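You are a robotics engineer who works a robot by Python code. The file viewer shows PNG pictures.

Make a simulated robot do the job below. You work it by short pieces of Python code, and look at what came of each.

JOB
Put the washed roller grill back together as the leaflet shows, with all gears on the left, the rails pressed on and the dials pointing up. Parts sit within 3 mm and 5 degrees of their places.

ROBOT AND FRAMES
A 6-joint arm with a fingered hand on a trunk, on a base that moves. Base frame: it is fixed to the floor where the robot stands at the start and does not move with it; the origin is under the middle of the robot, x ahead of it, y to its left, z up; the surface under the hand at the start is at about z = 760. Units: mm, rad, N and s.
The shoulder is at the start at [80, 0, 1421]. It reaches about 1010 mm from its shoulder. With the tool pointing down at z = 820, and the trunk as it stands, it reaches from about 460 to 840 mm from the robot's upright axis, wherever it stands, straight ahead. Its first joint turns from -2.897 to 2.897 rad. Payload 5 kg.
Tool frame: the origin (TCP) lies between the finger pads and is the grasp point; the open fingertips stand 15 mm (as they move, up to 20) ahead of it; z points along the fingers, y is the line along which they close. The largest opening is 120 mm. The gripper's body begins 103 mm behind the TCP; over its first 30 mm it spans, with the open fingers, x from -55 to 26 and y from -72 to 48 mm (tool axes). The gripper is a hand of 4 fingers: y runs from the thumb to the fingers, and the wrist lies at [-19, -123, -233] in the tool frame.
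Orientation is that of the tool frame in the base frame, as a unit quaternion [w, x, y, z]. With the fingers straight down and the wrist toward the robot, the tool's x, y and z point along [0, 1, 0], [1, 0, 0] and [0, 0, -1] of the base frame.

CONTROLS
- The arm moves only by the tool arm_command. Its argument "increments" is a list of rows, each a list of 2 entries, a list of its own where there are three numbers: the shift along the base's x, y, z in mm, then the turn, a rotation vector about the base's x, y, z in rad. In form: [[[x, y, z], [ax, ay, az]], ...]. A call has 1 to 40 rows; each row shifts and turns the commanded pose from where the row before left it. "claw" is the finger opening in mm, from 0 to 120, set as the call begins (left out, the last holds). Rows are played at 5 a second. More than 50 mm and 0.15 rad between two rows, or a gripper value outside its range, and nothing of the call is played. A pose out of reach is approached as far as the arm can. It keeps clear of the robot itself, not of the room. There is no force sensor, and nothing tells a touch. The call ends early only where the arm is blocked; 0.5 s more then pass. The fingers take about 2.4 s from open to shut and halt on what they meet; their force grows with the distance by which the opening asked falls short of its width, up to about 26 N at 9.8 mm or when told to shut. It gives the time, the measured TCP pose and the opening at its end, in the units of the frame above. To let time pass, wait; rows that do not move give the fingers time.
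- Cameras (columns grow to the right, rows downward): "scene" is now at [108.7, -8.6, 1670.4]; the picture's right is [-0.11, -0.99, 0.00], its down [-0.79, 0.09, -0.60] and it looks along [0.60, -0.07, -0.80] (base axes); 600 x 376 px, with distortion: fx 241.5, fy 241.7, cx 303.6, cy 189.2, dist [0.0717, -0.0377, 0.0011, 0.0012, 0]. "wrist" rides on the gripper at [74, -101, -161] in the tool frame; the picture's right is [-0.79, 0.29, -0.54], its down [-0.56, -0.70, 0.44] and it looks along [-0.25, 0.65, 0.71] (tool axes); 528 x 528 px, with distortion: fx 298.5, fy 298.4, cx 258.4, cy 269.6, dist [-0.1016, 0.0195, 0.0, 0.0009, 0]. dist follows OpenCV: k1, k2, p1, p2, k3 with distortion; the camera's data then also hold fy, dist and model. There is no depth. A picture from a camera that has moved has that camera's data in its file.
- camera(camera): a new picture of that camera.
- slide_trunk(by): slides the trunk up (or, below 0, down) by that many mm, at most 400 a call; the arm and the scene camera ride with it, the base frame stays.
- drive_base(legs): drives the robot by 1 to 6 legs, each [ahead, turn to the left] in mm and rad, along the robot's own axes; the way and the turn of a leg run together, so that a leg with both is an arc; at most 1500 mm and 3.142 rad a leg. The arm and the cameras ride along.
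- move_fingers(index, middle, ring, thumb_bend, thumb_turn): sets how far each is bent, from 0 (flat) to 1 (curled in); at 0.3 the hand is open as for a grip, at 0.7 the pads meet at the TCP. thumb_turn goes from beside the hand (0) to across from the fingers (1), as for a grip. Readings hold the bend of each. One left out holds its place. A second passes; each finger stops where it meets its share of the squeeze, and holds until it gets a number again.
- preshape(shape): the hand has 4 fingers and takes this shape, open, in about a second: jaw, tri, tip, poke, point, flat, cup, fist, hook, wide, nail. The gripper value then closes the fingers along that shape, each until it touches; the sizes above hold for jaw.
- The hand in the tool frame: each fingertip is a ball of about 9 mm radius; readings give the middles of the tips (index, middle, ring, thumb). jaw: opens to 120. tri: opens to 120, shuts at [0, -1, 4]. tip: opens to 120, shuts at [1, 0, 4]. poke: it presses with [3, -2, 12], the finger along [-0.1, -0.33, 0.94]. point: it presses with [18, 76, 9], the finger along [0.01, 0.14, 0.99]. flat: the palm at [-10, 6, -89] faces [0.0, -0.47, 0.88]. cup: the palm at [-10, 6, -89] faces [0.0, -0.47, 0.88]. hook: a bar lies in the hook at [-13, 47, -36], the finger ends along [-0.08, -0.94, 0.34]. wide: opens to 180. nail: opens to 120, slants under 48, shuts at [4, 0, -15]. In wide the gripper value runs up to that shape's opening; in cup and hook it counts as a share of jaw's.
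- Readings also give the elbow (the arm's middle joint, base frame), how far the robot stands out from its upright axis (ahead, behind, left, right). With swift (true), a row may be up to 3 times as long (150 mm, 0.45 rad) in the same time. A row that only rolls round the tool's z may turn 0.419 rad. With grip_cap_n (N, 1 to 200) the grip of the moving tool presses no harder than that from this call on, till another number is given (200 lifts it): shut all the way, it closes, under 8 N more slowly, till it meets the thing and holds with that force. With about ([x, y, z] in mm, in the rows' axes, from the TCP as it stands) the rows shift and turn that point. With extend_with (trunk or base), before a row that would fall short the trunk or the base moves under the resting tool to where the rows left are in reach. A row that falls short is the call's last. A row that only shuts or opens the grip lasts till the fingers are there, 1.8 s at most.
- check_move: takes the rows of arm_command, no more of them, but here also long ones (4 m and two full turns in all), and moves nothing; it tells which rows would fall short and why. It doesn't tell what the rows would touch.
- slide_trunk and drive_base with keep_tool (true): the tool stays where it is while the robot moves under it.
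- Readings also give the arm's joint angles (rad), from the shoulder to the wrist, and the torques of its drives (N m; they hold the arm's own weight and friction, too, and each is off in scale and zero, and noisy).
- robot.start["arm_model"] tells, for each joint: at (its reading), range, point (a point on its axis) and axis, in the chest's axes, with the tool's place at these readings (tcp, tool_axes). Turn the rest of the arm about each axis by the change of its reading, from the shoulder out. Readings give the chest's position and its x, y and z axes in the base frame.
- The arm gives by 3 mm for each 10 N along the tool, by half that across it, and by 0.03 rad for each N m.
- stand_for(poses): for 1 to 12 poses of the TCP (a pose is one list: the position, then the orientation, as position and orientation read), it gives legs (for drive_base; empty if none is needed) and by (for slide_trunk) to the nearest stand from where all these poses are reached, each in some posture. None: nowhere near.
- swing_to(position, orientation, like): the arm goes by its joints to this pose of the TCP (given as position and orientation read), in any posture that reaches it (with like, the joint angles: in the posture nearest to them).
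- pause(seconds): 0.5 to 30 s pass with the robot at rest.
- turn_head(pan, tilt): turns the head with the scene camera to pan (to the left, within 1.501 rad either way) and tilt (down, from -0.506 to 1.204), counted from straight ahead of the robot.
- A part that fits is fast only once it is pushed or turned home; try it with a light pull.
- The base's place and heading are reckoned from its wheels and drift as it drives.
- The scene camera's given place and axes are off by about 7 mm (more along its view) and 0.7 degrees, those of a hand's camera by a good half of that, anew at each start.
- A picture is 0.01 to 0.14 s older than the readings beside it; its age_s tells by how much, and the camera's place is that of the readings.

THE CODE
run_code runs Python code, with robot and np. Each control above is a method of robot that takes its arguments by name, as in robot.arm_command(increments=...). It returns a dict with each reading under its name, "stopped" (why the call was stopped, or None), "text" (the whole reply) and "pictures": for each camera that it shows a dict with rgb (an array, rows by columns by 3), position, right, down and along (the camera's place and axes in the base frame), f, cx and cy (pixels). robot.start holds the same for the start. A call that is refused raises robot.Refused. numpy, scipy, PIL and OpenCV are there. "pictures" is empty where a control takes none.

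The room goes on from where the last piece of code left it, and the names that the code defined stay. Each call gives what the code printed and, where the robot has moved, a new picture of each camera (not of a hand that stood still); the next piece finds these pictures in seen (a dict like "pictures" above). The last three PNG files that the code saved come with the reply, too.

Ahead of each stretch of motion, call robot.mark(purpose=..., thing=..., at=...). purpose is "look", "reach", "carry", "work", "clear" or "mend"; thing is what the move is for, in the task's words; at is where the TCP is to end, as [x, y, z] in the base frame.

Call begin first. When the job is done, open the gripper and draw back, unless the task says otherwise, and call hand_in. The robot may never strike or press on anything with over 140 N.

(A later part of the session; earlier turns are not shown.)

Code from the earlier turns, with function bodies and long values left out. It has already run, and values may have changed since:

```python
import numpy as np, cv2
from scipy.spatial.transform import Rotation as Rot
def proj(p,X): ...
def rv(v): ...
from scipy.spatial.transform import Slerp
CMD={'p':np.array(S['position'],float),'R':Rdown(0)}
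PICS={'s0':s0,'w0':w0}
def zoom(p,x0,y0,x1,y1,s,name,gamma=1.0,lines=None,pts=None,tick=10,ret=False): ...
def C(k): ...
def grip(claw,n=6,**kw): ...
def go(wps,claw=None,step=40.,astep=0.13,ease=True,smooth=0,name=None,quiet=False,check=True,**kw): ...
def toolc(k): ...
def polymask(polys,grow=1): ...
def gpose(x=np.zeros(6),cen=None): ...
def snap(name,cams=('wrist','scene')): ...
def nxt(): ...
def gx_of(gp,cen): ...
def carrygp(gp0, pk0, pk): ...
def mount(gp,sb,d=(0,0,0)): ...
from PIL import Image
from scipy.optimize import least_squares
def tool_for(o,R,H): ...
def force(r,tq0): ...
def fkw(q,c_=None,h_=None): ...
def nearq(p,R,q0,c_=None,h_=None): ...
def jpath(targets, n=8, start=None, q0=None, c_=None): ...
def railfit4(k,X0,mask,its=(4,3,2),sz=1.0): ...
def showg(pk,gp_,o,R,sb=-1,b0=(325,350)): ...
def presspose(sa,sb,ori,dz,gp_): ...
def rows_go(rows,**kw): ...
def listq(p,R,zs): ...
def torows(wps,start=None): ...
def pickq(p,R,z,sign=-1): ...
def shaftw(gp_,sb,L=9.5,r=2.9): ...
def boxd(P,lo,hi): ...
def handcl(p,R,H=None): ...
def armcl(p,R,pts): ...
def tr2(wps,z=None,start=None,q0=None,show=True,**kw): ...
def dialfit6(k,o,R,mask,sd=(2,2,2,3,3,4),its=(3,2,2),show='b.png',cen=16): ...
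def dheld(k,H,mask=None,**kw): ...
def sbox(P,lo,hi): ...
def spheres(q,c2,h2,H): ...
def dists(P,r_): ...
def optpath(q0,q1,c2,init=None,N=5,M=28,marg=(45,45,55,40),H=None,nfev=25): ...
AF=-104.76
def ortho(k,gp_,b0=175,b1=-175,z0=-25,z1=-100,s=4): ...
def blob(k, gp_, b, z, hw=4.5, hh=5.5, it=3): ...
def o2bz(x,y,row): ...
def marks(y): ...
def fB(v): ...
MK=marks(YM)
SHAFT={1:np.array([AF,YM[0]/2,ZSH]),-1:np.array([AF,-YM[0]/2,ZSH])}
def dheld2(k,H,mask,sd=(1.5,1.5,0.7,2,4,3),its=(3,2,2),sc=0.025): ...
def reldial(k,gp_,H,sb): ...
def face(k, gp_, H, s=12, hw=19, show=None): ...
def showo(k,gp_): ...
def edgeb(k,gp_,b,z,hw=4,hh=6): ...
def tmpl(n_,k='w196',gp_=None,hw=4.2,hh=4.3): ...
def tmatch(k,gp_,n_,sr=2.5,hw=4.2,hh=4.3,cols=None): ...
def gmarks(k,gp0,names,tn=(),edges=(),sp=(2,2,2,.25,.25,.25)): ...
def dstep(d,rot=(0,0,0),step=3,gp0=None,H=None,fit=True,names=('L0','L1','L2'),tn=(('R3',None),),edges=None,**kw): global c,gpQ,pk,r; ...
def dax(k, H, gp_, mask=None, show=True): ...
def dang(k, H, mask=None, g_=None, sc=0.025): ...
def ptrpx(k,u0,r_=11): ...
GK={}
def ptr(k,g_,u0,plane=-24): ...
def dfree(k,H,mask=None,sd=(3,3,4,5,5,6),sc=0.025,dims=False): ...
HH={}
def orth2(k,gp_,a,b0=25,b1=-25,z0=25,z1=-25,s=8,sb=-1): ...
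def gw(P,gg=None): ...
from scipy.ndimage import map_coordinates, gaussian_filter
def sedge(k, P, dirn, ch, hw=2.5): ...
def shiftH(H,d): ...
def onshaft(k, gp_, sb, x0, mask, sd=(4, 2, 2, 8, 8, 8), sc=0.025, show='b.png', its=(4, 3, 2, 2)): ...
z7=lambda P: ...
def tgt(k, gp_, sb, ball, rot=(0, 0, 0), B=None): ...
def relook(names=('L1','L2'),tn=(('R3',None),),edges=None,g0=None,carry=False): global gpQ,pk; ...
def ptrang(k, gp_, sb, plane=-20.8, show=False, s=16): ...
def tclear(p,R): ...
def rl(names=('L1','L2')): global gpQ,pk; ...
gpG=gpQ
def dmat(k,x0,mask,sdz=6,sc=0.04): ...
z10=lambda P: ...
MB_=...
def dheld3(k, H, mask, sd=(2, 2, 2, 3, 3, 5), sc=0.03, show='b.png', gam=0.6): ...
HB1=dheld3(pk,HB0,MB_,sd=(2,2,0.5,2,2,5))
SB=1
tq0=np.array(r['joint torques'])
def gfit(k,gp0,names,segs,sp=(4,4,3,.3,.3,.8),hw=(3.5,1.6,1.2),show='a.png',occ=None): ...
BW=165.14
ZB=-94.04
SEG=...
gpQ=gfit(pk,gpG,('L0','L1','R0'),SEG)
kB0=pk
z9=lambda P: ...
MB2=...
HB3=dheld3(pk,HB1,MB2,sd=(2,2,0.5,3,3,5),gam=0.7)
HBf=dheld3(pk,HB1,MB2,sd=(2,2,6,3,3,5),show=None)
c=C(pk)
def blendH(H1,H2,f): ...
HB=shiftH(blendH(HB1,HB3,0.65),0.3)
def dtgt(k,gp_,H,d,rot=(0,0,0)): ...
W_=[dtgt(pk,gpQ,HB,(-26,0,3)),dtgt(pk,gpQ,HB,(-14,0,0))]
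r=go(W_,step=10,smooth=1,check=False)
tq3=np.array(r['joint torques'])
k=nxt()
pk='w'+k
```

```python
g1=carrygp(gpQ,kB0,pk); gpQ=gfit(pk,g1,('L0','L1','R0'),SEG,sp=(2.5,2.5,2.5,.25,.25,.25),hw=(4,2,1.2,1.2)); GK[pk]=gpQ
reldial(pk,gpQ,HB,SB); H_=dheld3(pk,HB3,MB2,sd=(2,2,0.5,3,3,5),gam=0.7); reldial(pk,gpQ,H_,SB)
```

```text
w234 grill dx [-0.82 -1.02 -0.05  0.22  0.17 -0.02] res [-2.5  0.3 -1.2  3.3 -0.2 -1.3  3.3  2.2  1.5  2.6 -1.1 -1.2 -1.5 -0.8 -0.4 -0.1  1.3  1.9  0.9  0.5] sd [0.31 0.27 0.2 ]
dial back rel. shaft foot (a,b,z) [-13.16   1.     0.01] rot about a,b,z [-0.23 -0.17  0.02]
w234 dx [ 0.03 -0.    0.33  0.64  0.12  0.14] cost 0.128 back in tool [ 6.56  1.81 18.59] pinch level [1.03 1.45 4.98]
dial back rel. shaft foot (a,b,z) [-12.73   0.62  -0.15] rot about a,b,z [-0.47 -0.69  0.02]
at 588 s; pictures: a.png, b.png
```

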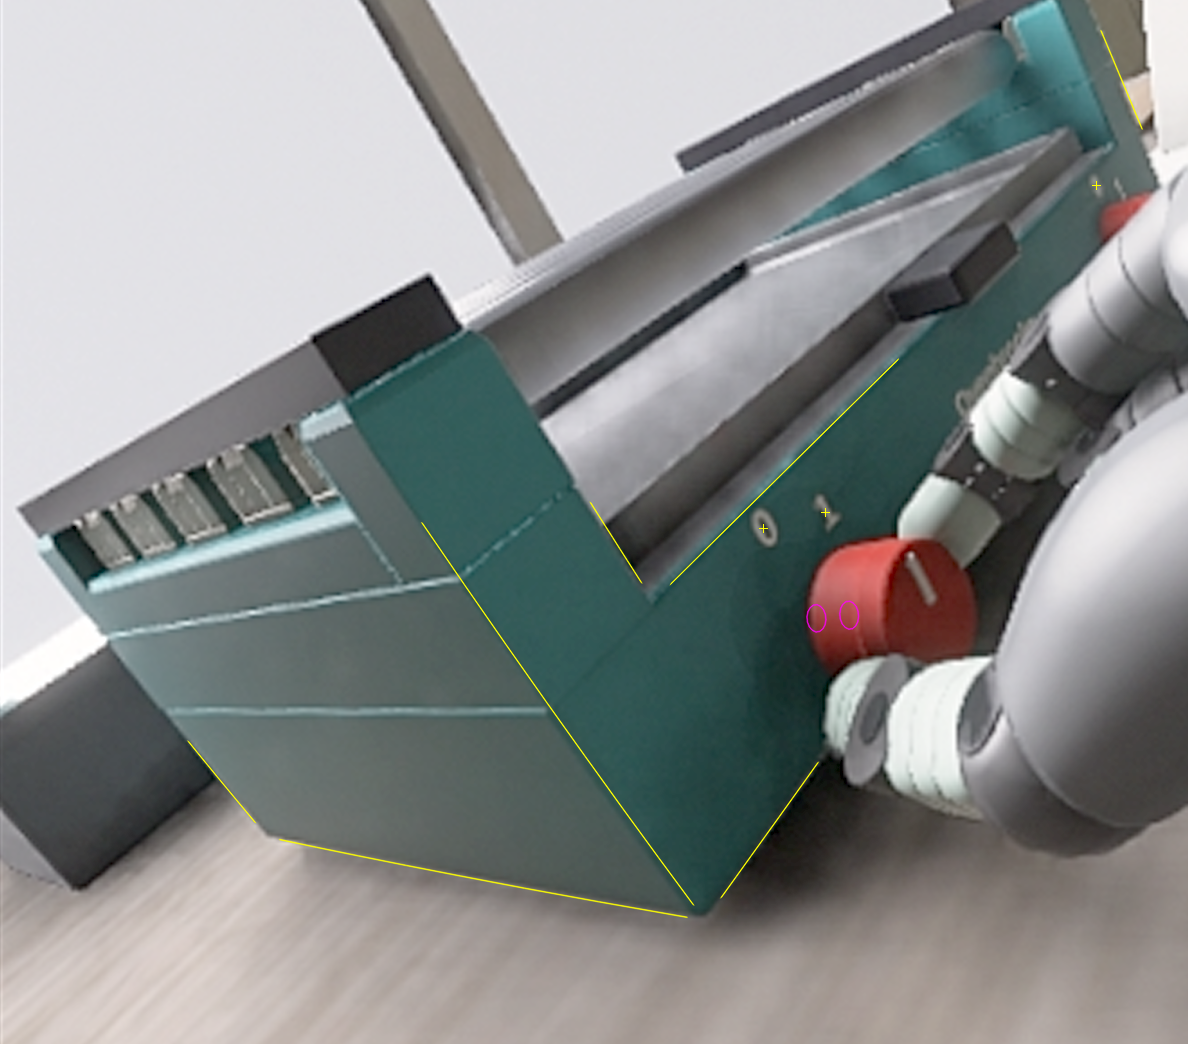

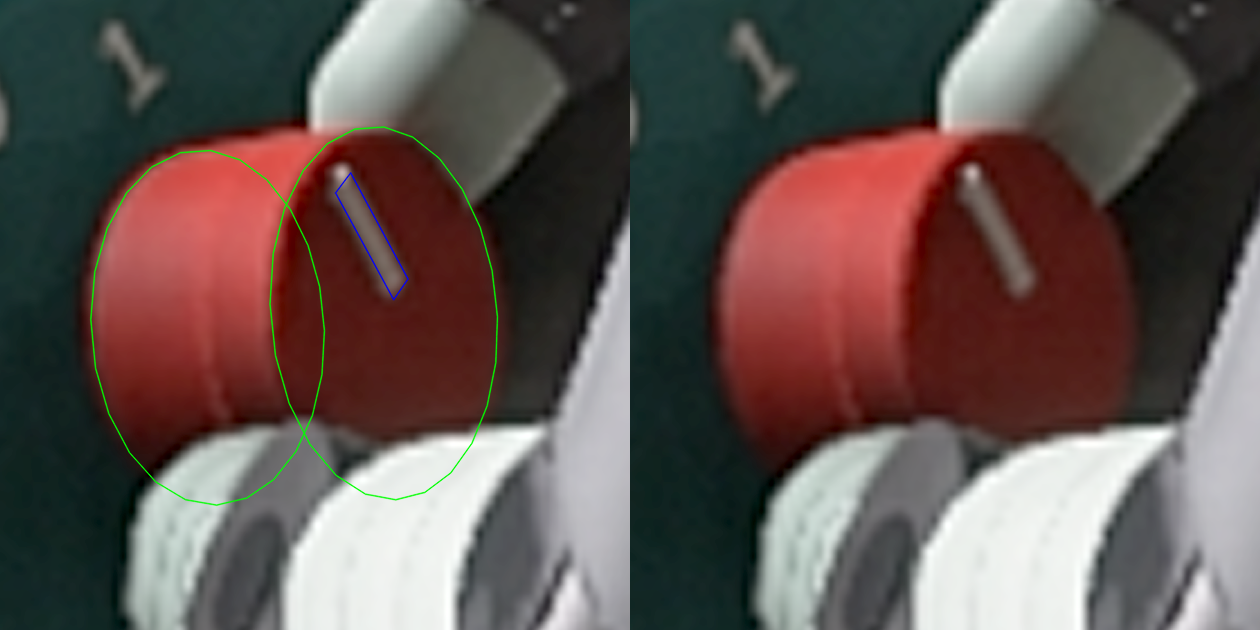

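```python
Rg=gpQ[1]; p0=CMD['p'].copy()
r=go([(p0+Rg@[2,-1.0,0.1],CMD['R']),(p0+Rg@[8,-1.0,0.1],CMD['R'])],step=2.6,check=False); print(r['fingertips'],'force',(gpQ[1].T@force(r,tq3)).round(1))
def rlB(held=True):
    global pk,gpQ
    k0=pk; k=nxt(); snap(k); pk='w'+k; g1=carrygp(gpQ,k0,pk); g1=(0.5*(g1[0]+gpQ[0]),g1[1])
    gpQ=gfit(pk,g1,('L0','L1','R0'),SEG[:2]+SEG[3:],sp=(2.5,2.5,2.5,.25,.25,.25),hw=(4.5,2,1.2,1.2),show=None); GK[pk]=gpQ
    if held:
        reldial(pk,gpQ,HB,SB); H_=dheld3(pk,HB3,MB2,sd=(2,2,0.5,3,3,5),gam=0.7); HH[pk]=H_; reldial(pk,gpQ,H_,SB)
rlB()
```

```text
t 588.8 pos [589.9   3.5 793. ] err [-3.18 -1.41  6.  ] aerr deg [-0.02  0.03  0.02] w 25.5 stop None
  q [-1.182, -0.106, 0.0, 0.942, -1.262, -1.738, -2.826] tq [0.7, 4.75, -0.35, 4.57, -1.53, -1.6, 0.11] chest [197.0, 15.7, 1488.1] elbow [271.3, -2.4, 1081.0]
[[1.1, 21.9, 4.4], [-10.1, -3.7, -70.4], [-32.6, -5.4, -78.1], [1.3, -23.3, 2.8]] force [-0.7  0.1  0.2]
w235 grill dx [ 0.12 -0.34 -0.29  0.13  0.03 -0.01] res [-3.8  0.3 -2.7  2.9 -0.1 -0.4  3.1  2.4  0.9  2.5 -0.9 -0.5 -0.3  0.   1.2  1.9  0.  -0.4] sd [0.29 0.24 0.18]
dial back rel. shaft foot (a,b,z) [-6.15 -0.22  0.39] rot about a,b,z [-0.35 -0.19  0.03]
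w235 dx [ 0.   -0.01  0.18  0.84  0.17  0.39] cost 0.129 back in tool [ 6.59  1.67 18.47] pinch level [1.05 1.36 4.85]
dial back rel. shaft foot (a,b,z) [-5.84 -0.44  0.27] rot about a,b,z [-0.85 -0.66  0.22]
at 589 s; pictures: scene, wrist, b.png
```

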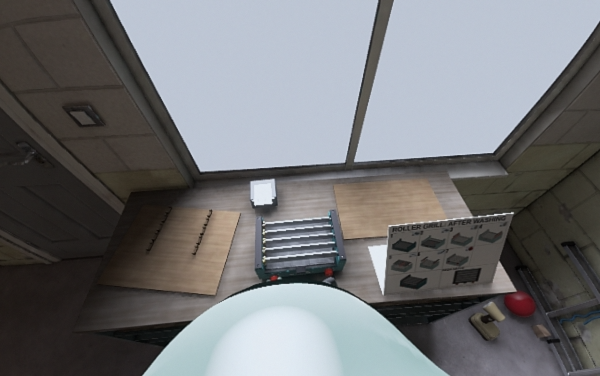

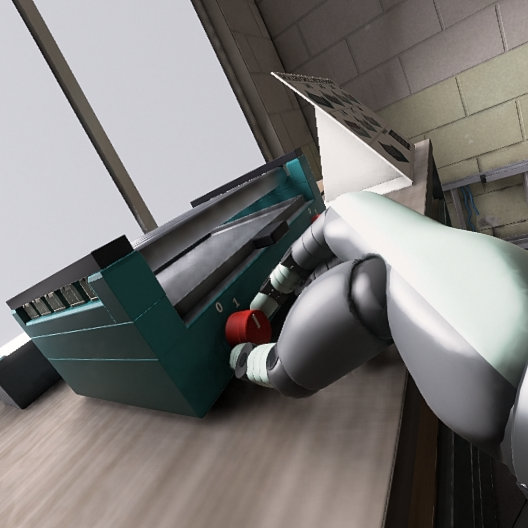

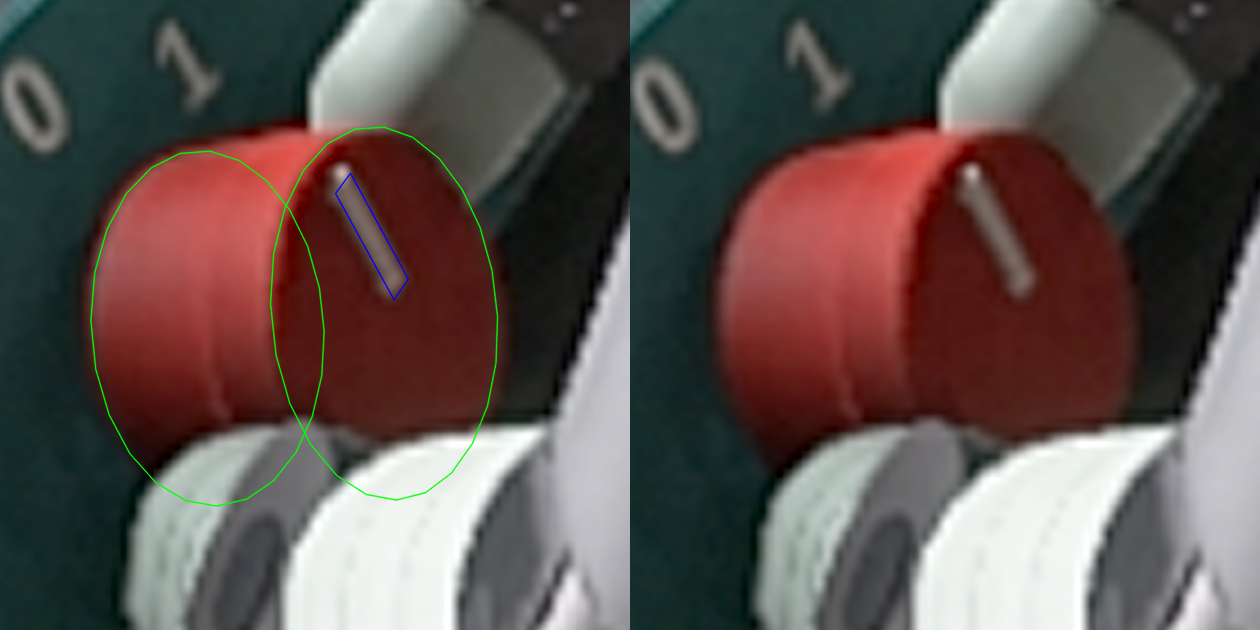

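```python
r=go([(CMD['p']+gpQ[1]@[4.2,0.2,-0.4],CMD['R'])],step=2.2,check=False); print(r['fingertips'],'force',(gpQ[1].T@force(r,tq3)).round(1)); rlB()
```

```text
t 589.5 pos [595.2   2.6 791.7] err [-2.02 -1.59  5.09] aerr deg [-0.04 -0.13  0.04] w 25.4 stop None
  q [-1.161, -0.103, 0.0, 0.937, -1.276, -1.723, -2.829] tq [0.33, 4.97, -0.22, 4.6, -1.52, -1.64, 0.1] chest [196.9, 15.8, 1488.1] elbow [274.0, -3.0, 1078.8]
[[1.0, 19.9, 5.3], [-10.1, -3.7, -70.4], [-32.6, -5.4, -78.1], [1.3, -23.3, 2.8]] force [ 0.9 -0.7 -0. ]
w236 grill dx [-0.69  0.92 -0.2  -0.04 -0.07 -0.06] res [-4.7  0.5 -4.1  0.4  0.8 -0.5  3.   2.   0.5  2.3 -1.5 -0.3 -0.4  0.2  1.9 -0.8 -0.  -0. ] sd [0.31 0.25 0.18]
dial back rel. shaft foot (a,b,z) [-1.3  -0.74  0.01] rot about a,b,z [-0.31 -0.12  0.09]
w236 dx [-0.19  0.09  0.26  0.79 -0.2   1.58] cost 0.125 back in tool [ 6.45  1.78 18.4 ] pinch level [0.83 1.44 4.82]
dial back rel. shaft foot (a,b,z) [-1.1  -1.11 -0.19] rot about a,b,z [-2.   -0.96  0.23]
at 589 s; pictures: scene, wrist, b.png
```

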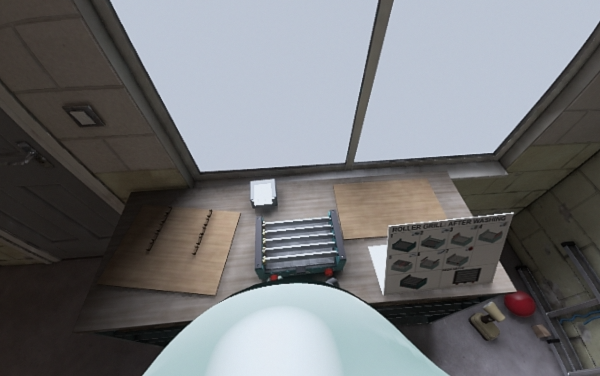

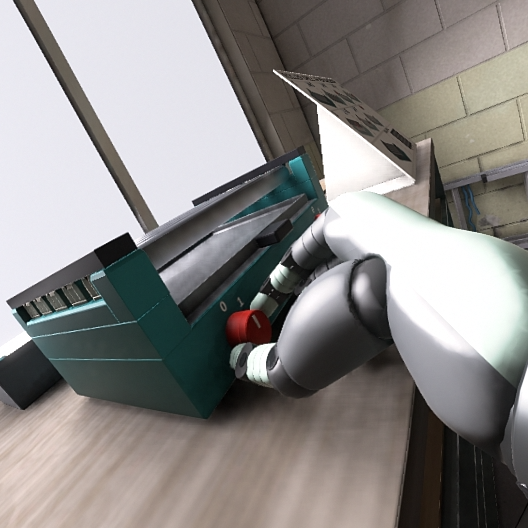

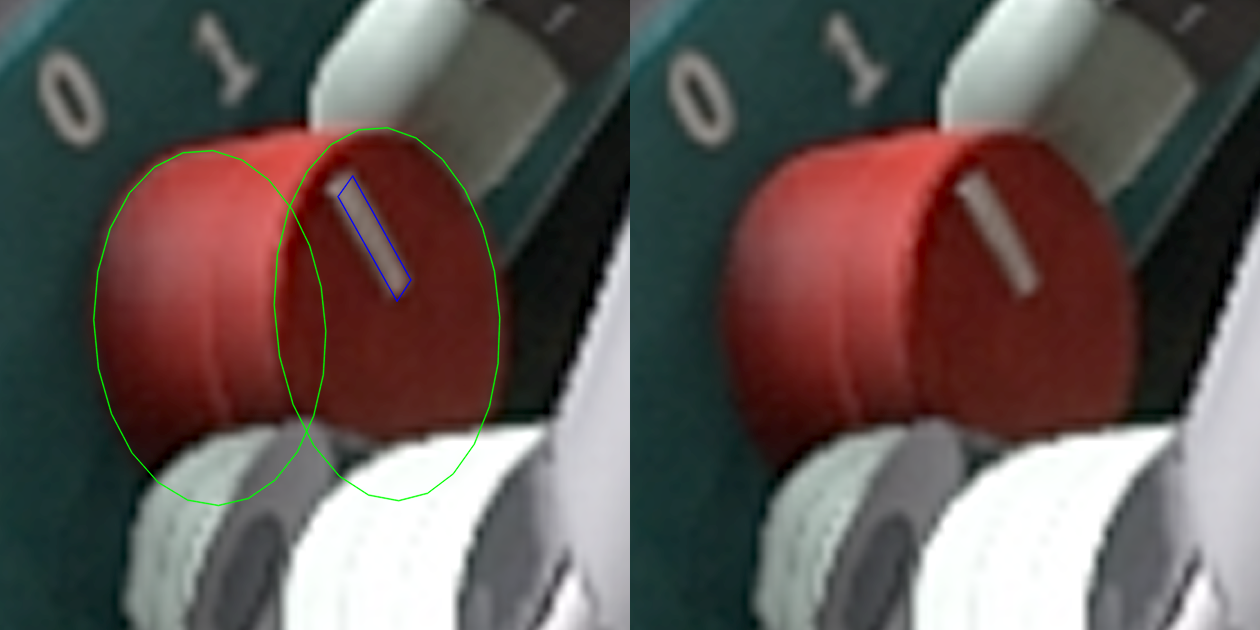

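```python
for k in('w233','w234','w235','w236'):
    H_=HH.get(k,HB3); pt,Rt=toolc(k); face(k,GK[k],H_)
ptrang(pk,gpQ,1,-21.3)
Image.fromarray(np.hstack([orth2(pk,gpQ,a,s=10,sb=1) for a in(-1.2,-21.3)])).save('a.png')
```

```text
pointer: slope 2.8 deg, centroid -0.7 deg, line at centre -0.44 mm
pointer: slope 1.1 deg, centroid -0.8 deg, line at centre -0.23 mm
pointer: slope 0.8 deg, centroid -1.3 deg, line at centre -0.25 mm
pointer: slope -2.6 deg, centroid -2.3 deg, line at centre 0.03 mm
w236 pointer slope -2.5 deg cw, offset at centre 1.66, at 7 mm 1.36
at 589 s; pictures: a.png
```

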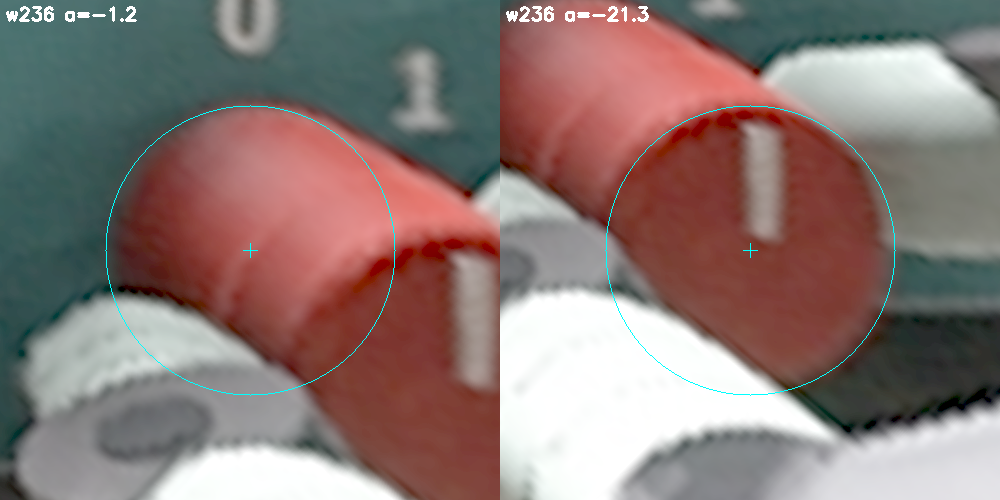

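```python
ab=CMD['p']+CMD['R']@(HB[0]+HB[1][:,2]*10); Rg=gpQ[1]; dR=rv(Rg@np.radians([1.8,0,0])); p1=ab+dR@(CMD['p']-ab); R1=dR@CMD['R']; pN=p1+Rg@[1.2,0.6,-0.2]
robot.mark(purpose='work',thing='dial 2',at=pN.round(1).tolist())
r=go([(p1+Rg@[0.6,0.6,-0.2],R1),(p1+Rg@[6.5,0.6,-0.2],R1)],step=2.2,astep=0.03,check=False,claw=0,grip_cap_n=18); print(r['fingertips'],'force',(gpQ[1].T@force(r,tq3)).round(1)); rlB()
face(pk,gpQ,HH[pk]); ptrang(pk,gpQ,1,-20.3)
Image.fromarray(np.hstack([orth2(pk,gpQ,a,s=10,sb=1) for a in(0,-20.3)])).save('a.png')
```

```text
t 590.7 pos [597.9   1.7 792.6] err [-5.79 -1.65  6.16] aerr deg [ 0.02 -0.33 -0.18] w 24.7 stop None
  q [-1.15, -0.106, 0.0, 0.956, -1.272, -1.707, -2.817] tq [0.98, 6.55, -0.29, 5.54, -2.33, -0.45, 0.04] chest [195.0, 15.0, 1488.5] elbow [273.2, -5.2, 1077.9]
[[1.0, 19.9, 5.3], [-10.6, -1.8, -68.4], [-32.6, -5.4, -78.1], [-0.4, -21.9, 3.1]] force [-9.3 -0.7  1.9]
w237 grill dx [ 2.31 -0.45  0.12 -0.15  0.18  0.26] res [-4.3  0.9 -3.9  0.6  0.1 -0.2  3.1  1.9  1.   2.5 -1.1 -0.1 -0.5 -0.1  1.7  2.5 -0.2 -0.2] sd [0.28 0.25 0.19]
dial back rel. shaft foot (a,b,z) [ 0.47 -0.07  0.47] rot about a,b,z [ 1.64 -0.31 -0.17]
w237 dx [-0.8   0.67  0.29  0.98  0.03  2.46] cost 0.164 back in tool [ 5.78  2.07 17.97] pinch level [0.21 1.79 4.37]
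dial back rel. shaft foot (a,b,z) [ 0.03 -0.84 -0.1 ] rot about a,b,z [-0.93 -0.91  0.13]
pointer: slope 0.8 deg, centroid -1.6 deg, line at centre -0.30 mm
w237 pointer slope 2.0 deg cw, offset at centre 0.80, at 7 mm 1.04
at 591 s; pictures: scene, wrist, b.png, a.png
```

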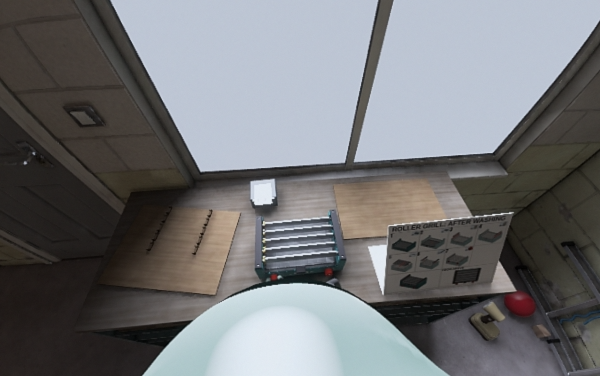

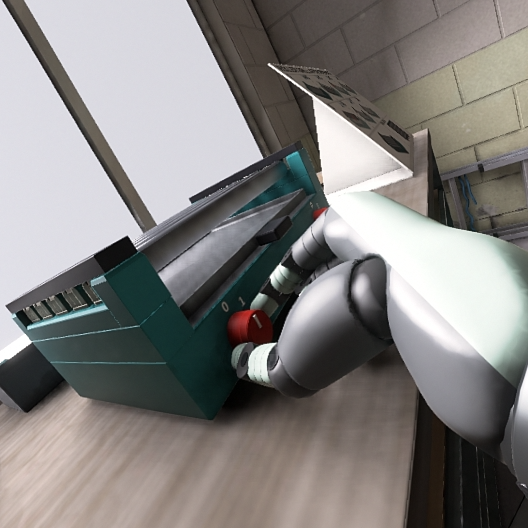

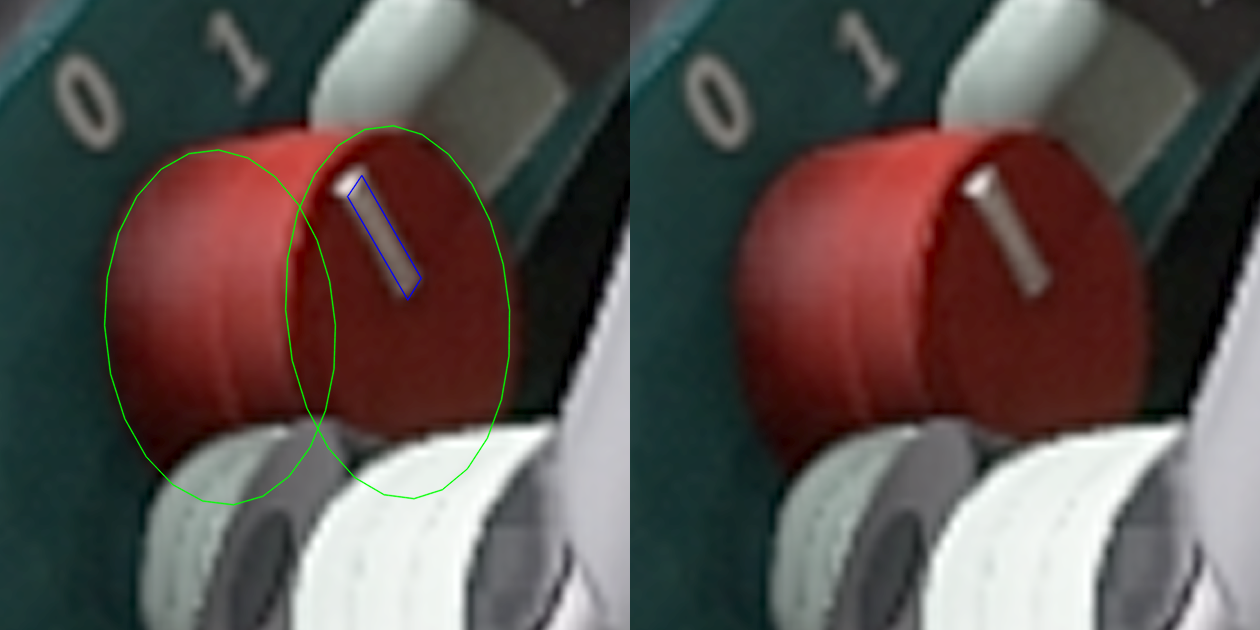

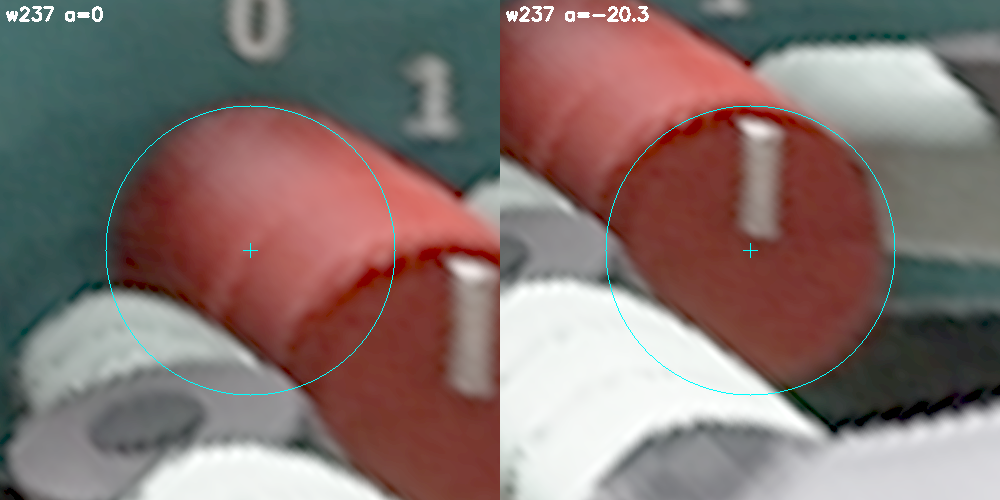

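```python
k9=pk
r=go([(CMD['p']+gpQ[1]@[4.4,0,-0.3],CMD['R'])],step=2.2,check=False,claw=0,grip_cap_n=25); print(r['fingertips'],'force',(gpQ[1].T@force(r,tq3)).round(1)); rlB()
face(pk,gpQ,HH[pk]); ptrang(pk,gpQ,1,-20.3)
Image.fromarray(np.hstack([orth2(k,GK[k],a,s=10,sb=1) for k,a in[(k9,-20.3),(pk,-20.3)]])).save('a.png')
```

```text
t 591.4 pos [598.3   1.3 792.2] err [-9.69 -1.09  6.04] aerr deg [-0.08 -0.33 -0.24] w 24.7 stop None
  q [-1.143, -0.106, 0.0, 0.956, -1.276, -1.703, -2.819] tq [2.97, 9.8, -0.45, 6.09, -3.52, -0.08, 0.0] chest [193.0, 17.0, 1487.1] elbow [273.2, -5.2, 1077.9]
[[1.3, 20.6, 4.5], [-10.6, -1.8, -68.4], [-32.6, -5.4, -78.1], [-0.4, -21.9, 3.1]] force [-22.7   2.2   1.4]
w238 grill dx [ 1.42 -0.24 -0.33 -0.03  0.02  0.05] res [-3.1  1.8 -3.3 -0.2 -0.1 -0.1  3.2  1.8  0.4  2.5 -1.2 -0.5 -0.2  0.   1.7  2.4  0.   0.2] sd [0.27 0.22 0.18]
dial back rel. shaft foot (a,b,z) [ 1.31 -0.3   0.6 ] rot about a,b,z [ 1.67 -0.32 -0.22]
w238 dx [-0.39  1.07  0.17 -1.37  6.89 -6.59] cost 0.17 back in tool [ 4.52  2.42 18.32] pinch level [0.69 2.16 4.13]
dial back rel. shaft foot (a,b,z) [ 0.74 -1.74 -1.14] rot about a,b,z [ 8.22  5.9  -2.09]
pointer: slope 6.0 deg, centroid 8.0 deg, line at centre 0.25 mm
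w238 pointer slope 1.2 deg cw, offset at centre 0.58, at 7 mm 0.72
at 591 s; pictures: scene, wrist, b.png, a.png
```

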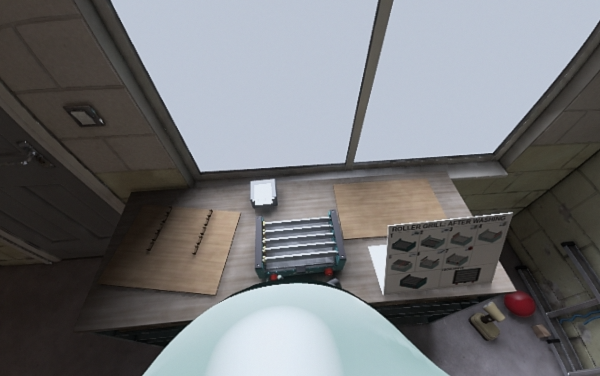

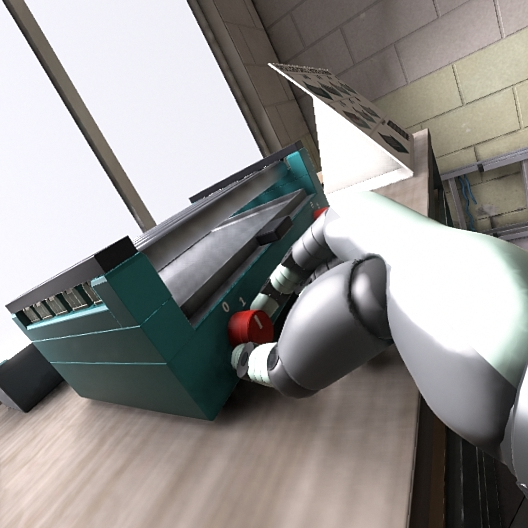

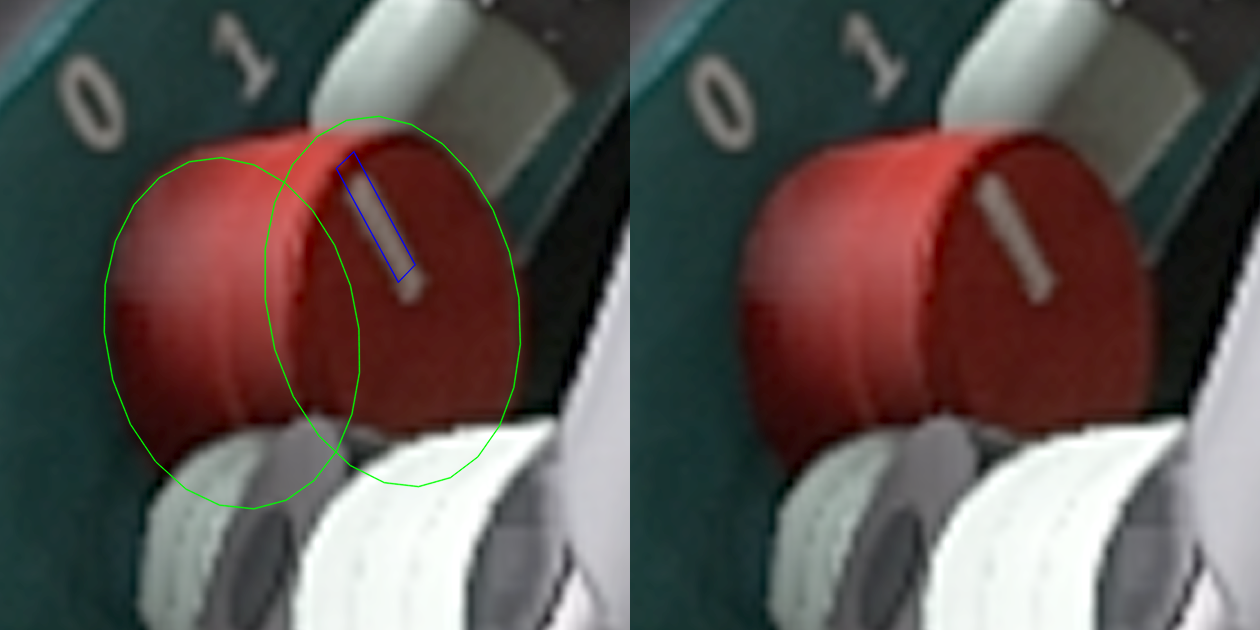

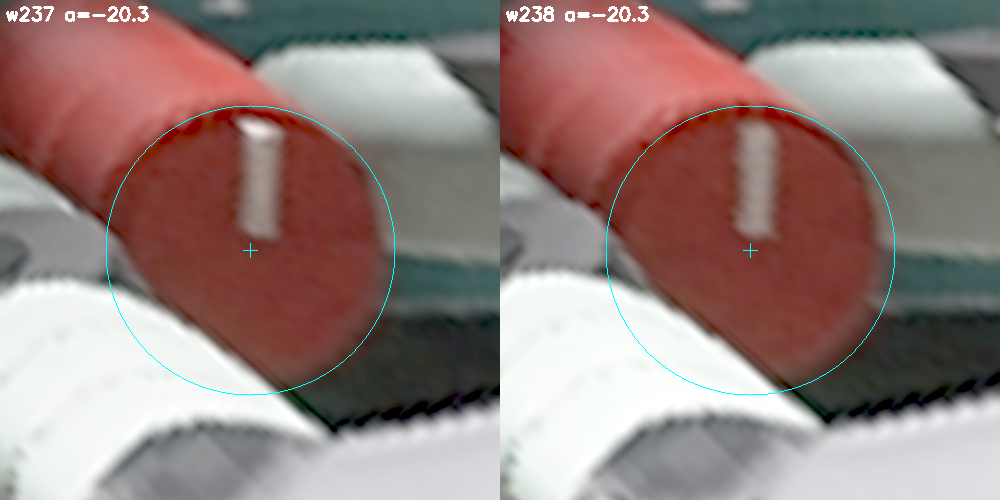

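```python
k22=pk
r=go([(CMD['p']+gpQ[1]@[-11.5,0,0.2],CMD['R'])],step=4,check=False); print(r['fingertips'],'force',(gpQ[1].T@force(r,tq3)).round(1)); rlB()
ptrang(pk,gpQ,1,-20.3)
Image.fromarray(np.hstack([orth2(k,GK[k],a,s=10,sb=1) for k,a in[(k22,-20.3),(pk,-20.3)]])).save('a.png')
```

```text
t 592.8 pos [595.    3.3 791. ] err [-1.76 -1.6   4.64] aerr deg [ 0.11 -0.43 -0.1 ] w 23.7 stop None
  q [-1.166, -0.108, 0.0, 0.953, -1.264, -1.717, -2.81] tq [0.06, 5.32, -0.14, 5.09, -1.32, -0.56, -0.12] chest [197.2, 13.9, 1488.2] elbow [273.2, -5.2, 1077.9]
[[1.3, 20.6, 4.5], [-10.6, -1.8, -68.4], [-32.6, -5.4, -78.1], [1.2, -21.9, 3.0]] force [-1.6 -2.2  3.5]
w239 grill dx [-3.78  0.05  0.09  0.06  0.05 -0.11] res [-4.2  0.2 -3.1  2.5 -0.2 -0.3  2.7  1.5  1.3  2.8 -1.3 -0.3 -0.2  0.   1.5  1.5  0.1 -0.3] sd [0.29 0.24 0.18]
dial back rel. shaft foot (a,b,z) [-2.12  0.54 -0.37] rot about a,b,z [ 1.61 -0.37 -0.11]
w239 dx [ 0.15  0.4   0.23  0.72 -1.13  1.92] cost 0.15 back in tool [ 6.95  2.18 18.2 ] pinch level [1.13 1.76 4.71]
dial back rel. shaft foot (a,b,z) [-1.91 -0.07  0.05] rot about a,b,z [-0.42 -2.13 -0.07]
w239 pointer slope 2.8 deg cw, offset at centre 2.21, at 7 mm 2.55
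at 593 s; pictures: scene, wrist, b.png, a.png
```

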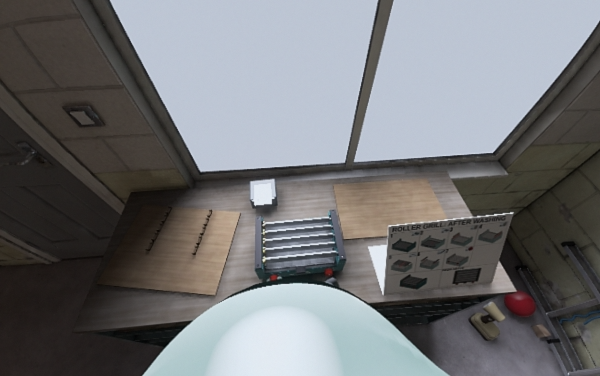

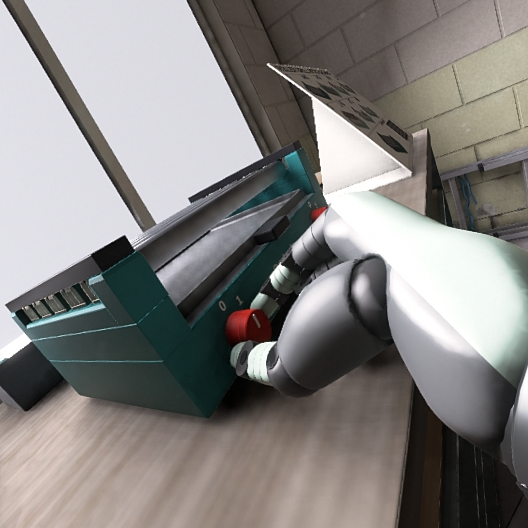

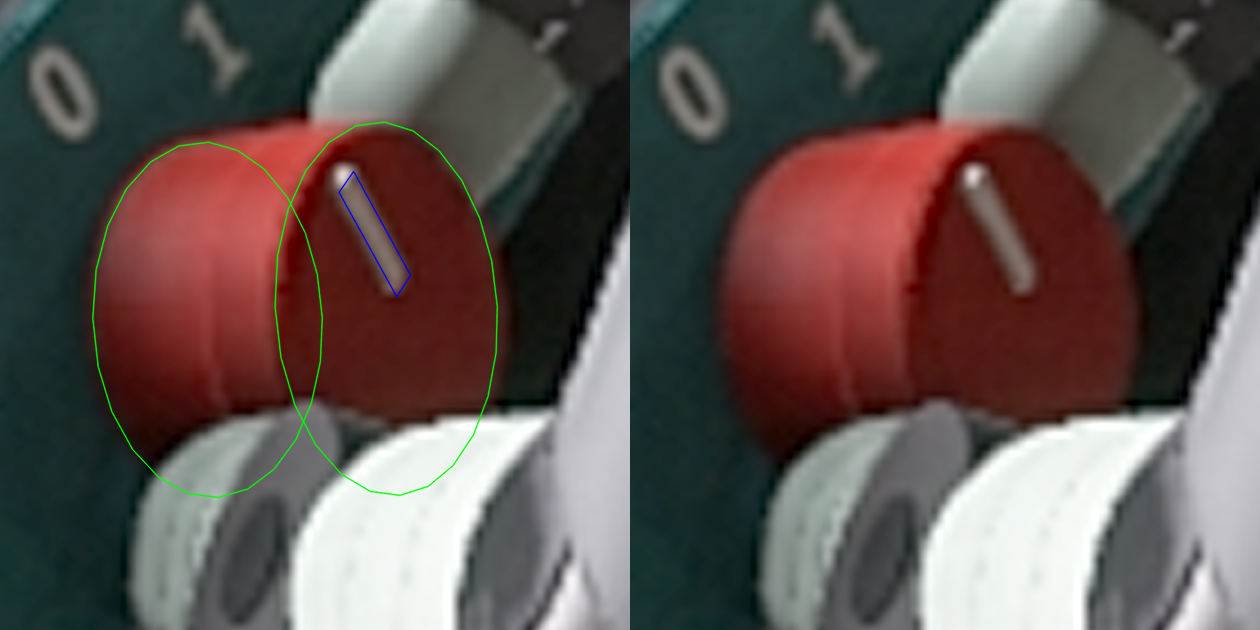

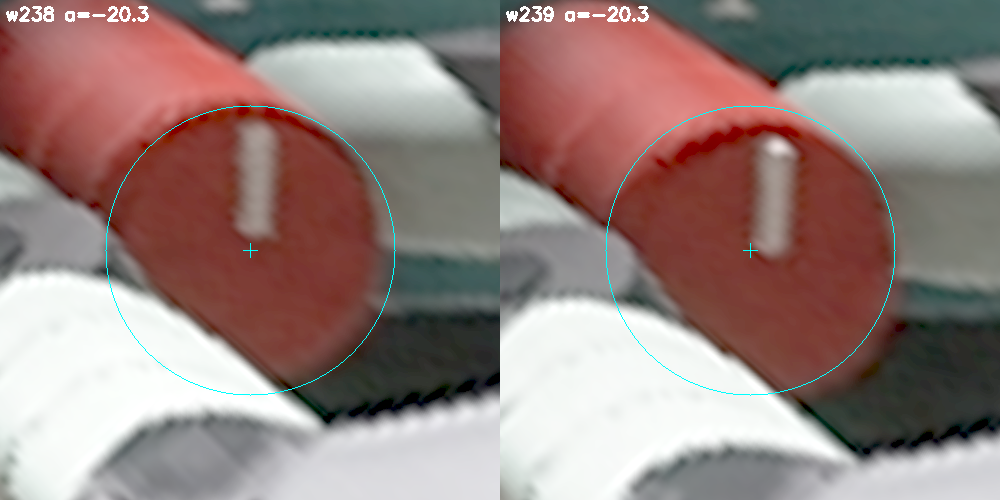

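```python
r=go([(CMD['p']+gpQ[1]@[4.0,-0.5,0.7],CMD['R'])],step=2,check=False,claw=0,grip_cap_n=10); print(r['fingertips'],'force',(gpQ[1].T@force(r,tq3)).round(1)); rlB()
ptrang(pk,gpQ,1,-20.3); face(pk,gpQ,HH[pk])
Image.fromarray(np.hstack([orth2(k,GK[k],a,s=10,sb=1) for k,a in[(k22,-20.3),(pk,-20.3)]])).save('a.png')
```

```text
t 593.9 pos [597.6   1.5 792.9] err [-2.96 -2.03  5.84] aerr deg [ 0.11 -0.33 -0.11] w 24.0 stop None
  q [-1.152, -0.112, 0.0, 0.963, -1.272, -1.709, -2.819] tq [0.65, 5.48, -0.18, 4.69, -1.5, -1.06, 0.01] chest [196.4, 14.9, 1489.0] elbow [272.5, -7.5, 1078.6]
[[0.5, 19.6, 4.4], [-10.6, -1.8, -68.4], [-32.6, -5.4, -78.1], [-0.3, -22.9, 3.0]] force [-2.5 -0.6  1.9]
w240 grill dx [ 1.38 -0.43  0.01 -0.17  0.01 -0.04] res [-4.   0.2 -2.7  1.2  0.  -0.2  3.2  1.9  0.8  2.7 -1.1 -0.6 -0.3  0.   1.4  2.1  0.  -0.3] sd [0.28 0.23 0.18]
dial back rel. shaft foot (a,b,z) [ 0.2  -0.24  0.94] rot about a,b,z [ 1.79 -0.38 -0.07]
w240 dx [-0.92  0.04  0.28 -0.43 -0.32  3.98] cost 0.124 back in tool [ 5.71  1.86 18.27] pinch level [0.14 1.21 4.68]
dial back rel. shaft foot (a,b,z) [ 0.02 -0.84  0.13] rot about a,b,z [-2.29 -1.3  -1.19]
w240 pointer slope -1.0 deg cw, offset at centre 0.55, at 7 mm 0.43
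pointer: slope -2.3 deg, centroid -2.8 deg, line at centre -0.07 mm
at 594 s; pictures: scene, wrist, b.png, a.png
```

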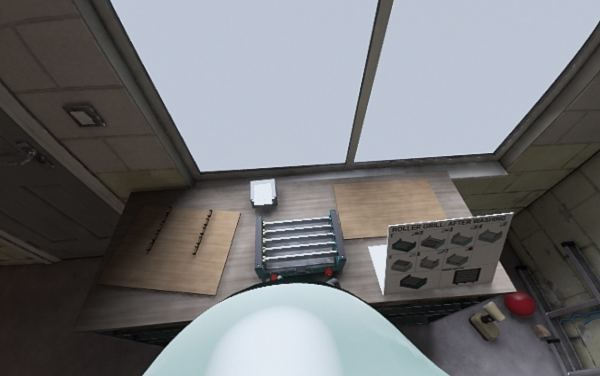

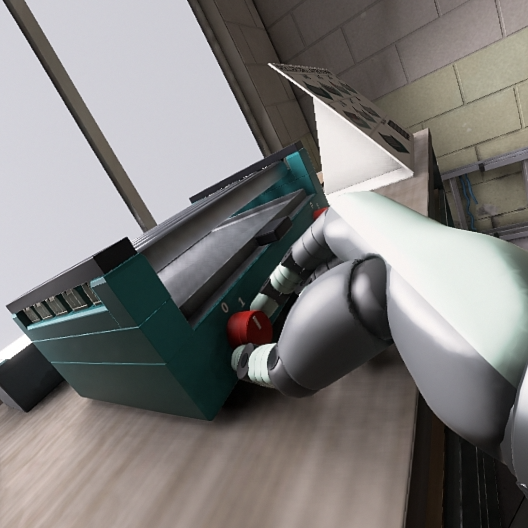

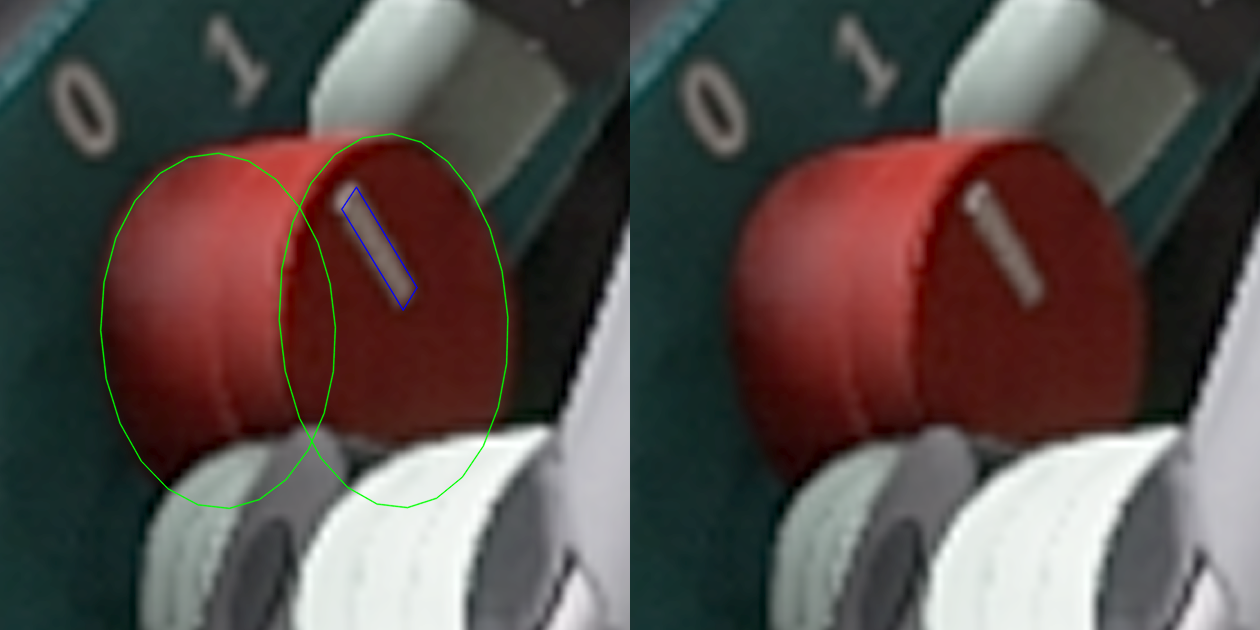

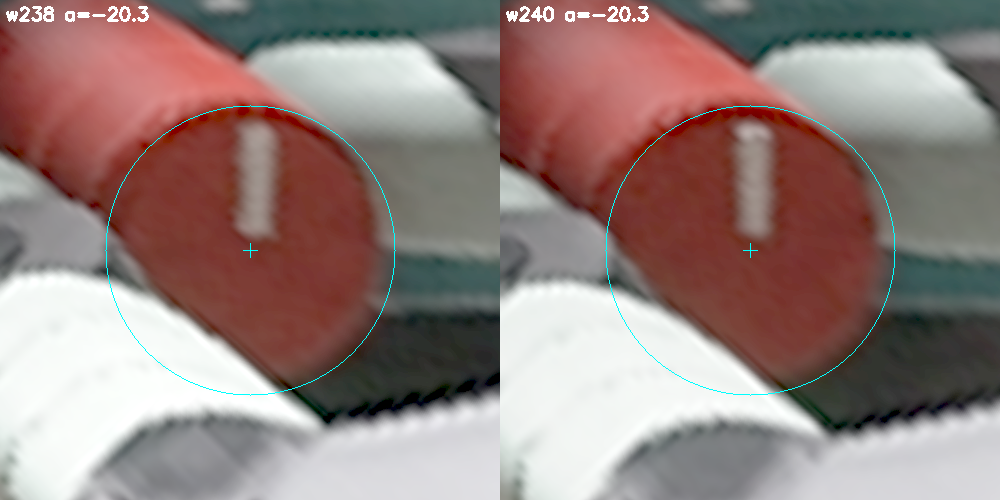

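```python
robot.mark(purpose='clear',thing='dial 2',at=(CMD['p']+gpQ[1]@[-45,0,30]).round(1).tolist())
r=grip(43,1); print('force',(gpQ[1].T@force(r,tq3)).round(1)); k0=pk; rlB(held=False); ptrang(pk,gpQ,1,-20.3)
Image.fromarray(np.hstack([orth2(k,GK[k],a,s=9,sb=1) for k,a in[(k0,-20.3),(pk,-20.3),(pk,0)]])).save('a.png')
```

```text
t 595.6 pos [598.7   2.4 791.1] err [-1.86 -1.13  4.04] aerr deg [ 0.08 -0.35 -0.27] w 46.3 stop None
  q [-1.148, -0.11, 0.0, 0.96, -1.274, -1.707, -2.819] tq [0.52, 4.82, -0.35, 5.52, -1.75, -1.15, 0.08] chest [196.9, 14.9, 1488.9] elbow [273.3, -3.0, 1077.5]
  tips [[-1.2, 35.0, 4.8], [-10.9, -4.6, -56.7], [-32.7, -9.6, -66.2], [0.0, -31.0, 3.9]] bend [0.52, 0.93, 0.95, 0.56, 1.0]
force [-2.6 -0.9  0.8]
w241 grill dx [-1.44  0.43  0.51  0.29  0.02  0.05] res [-4.2  0.7 -2.2  1.6 -0.2 -0.6  3.1  2.3  1.5  2.6 -1.1 -0.5 -0.2  0.2  1.4  2.2 -0.6  0. ] sd [0.29 0.26 0.2 ]
w241 pointer slope 0.2 deg cw, offset at centre 0.48, at 7 mm 0.51
at 596 s; pictures: scene, wrist, a.png
```

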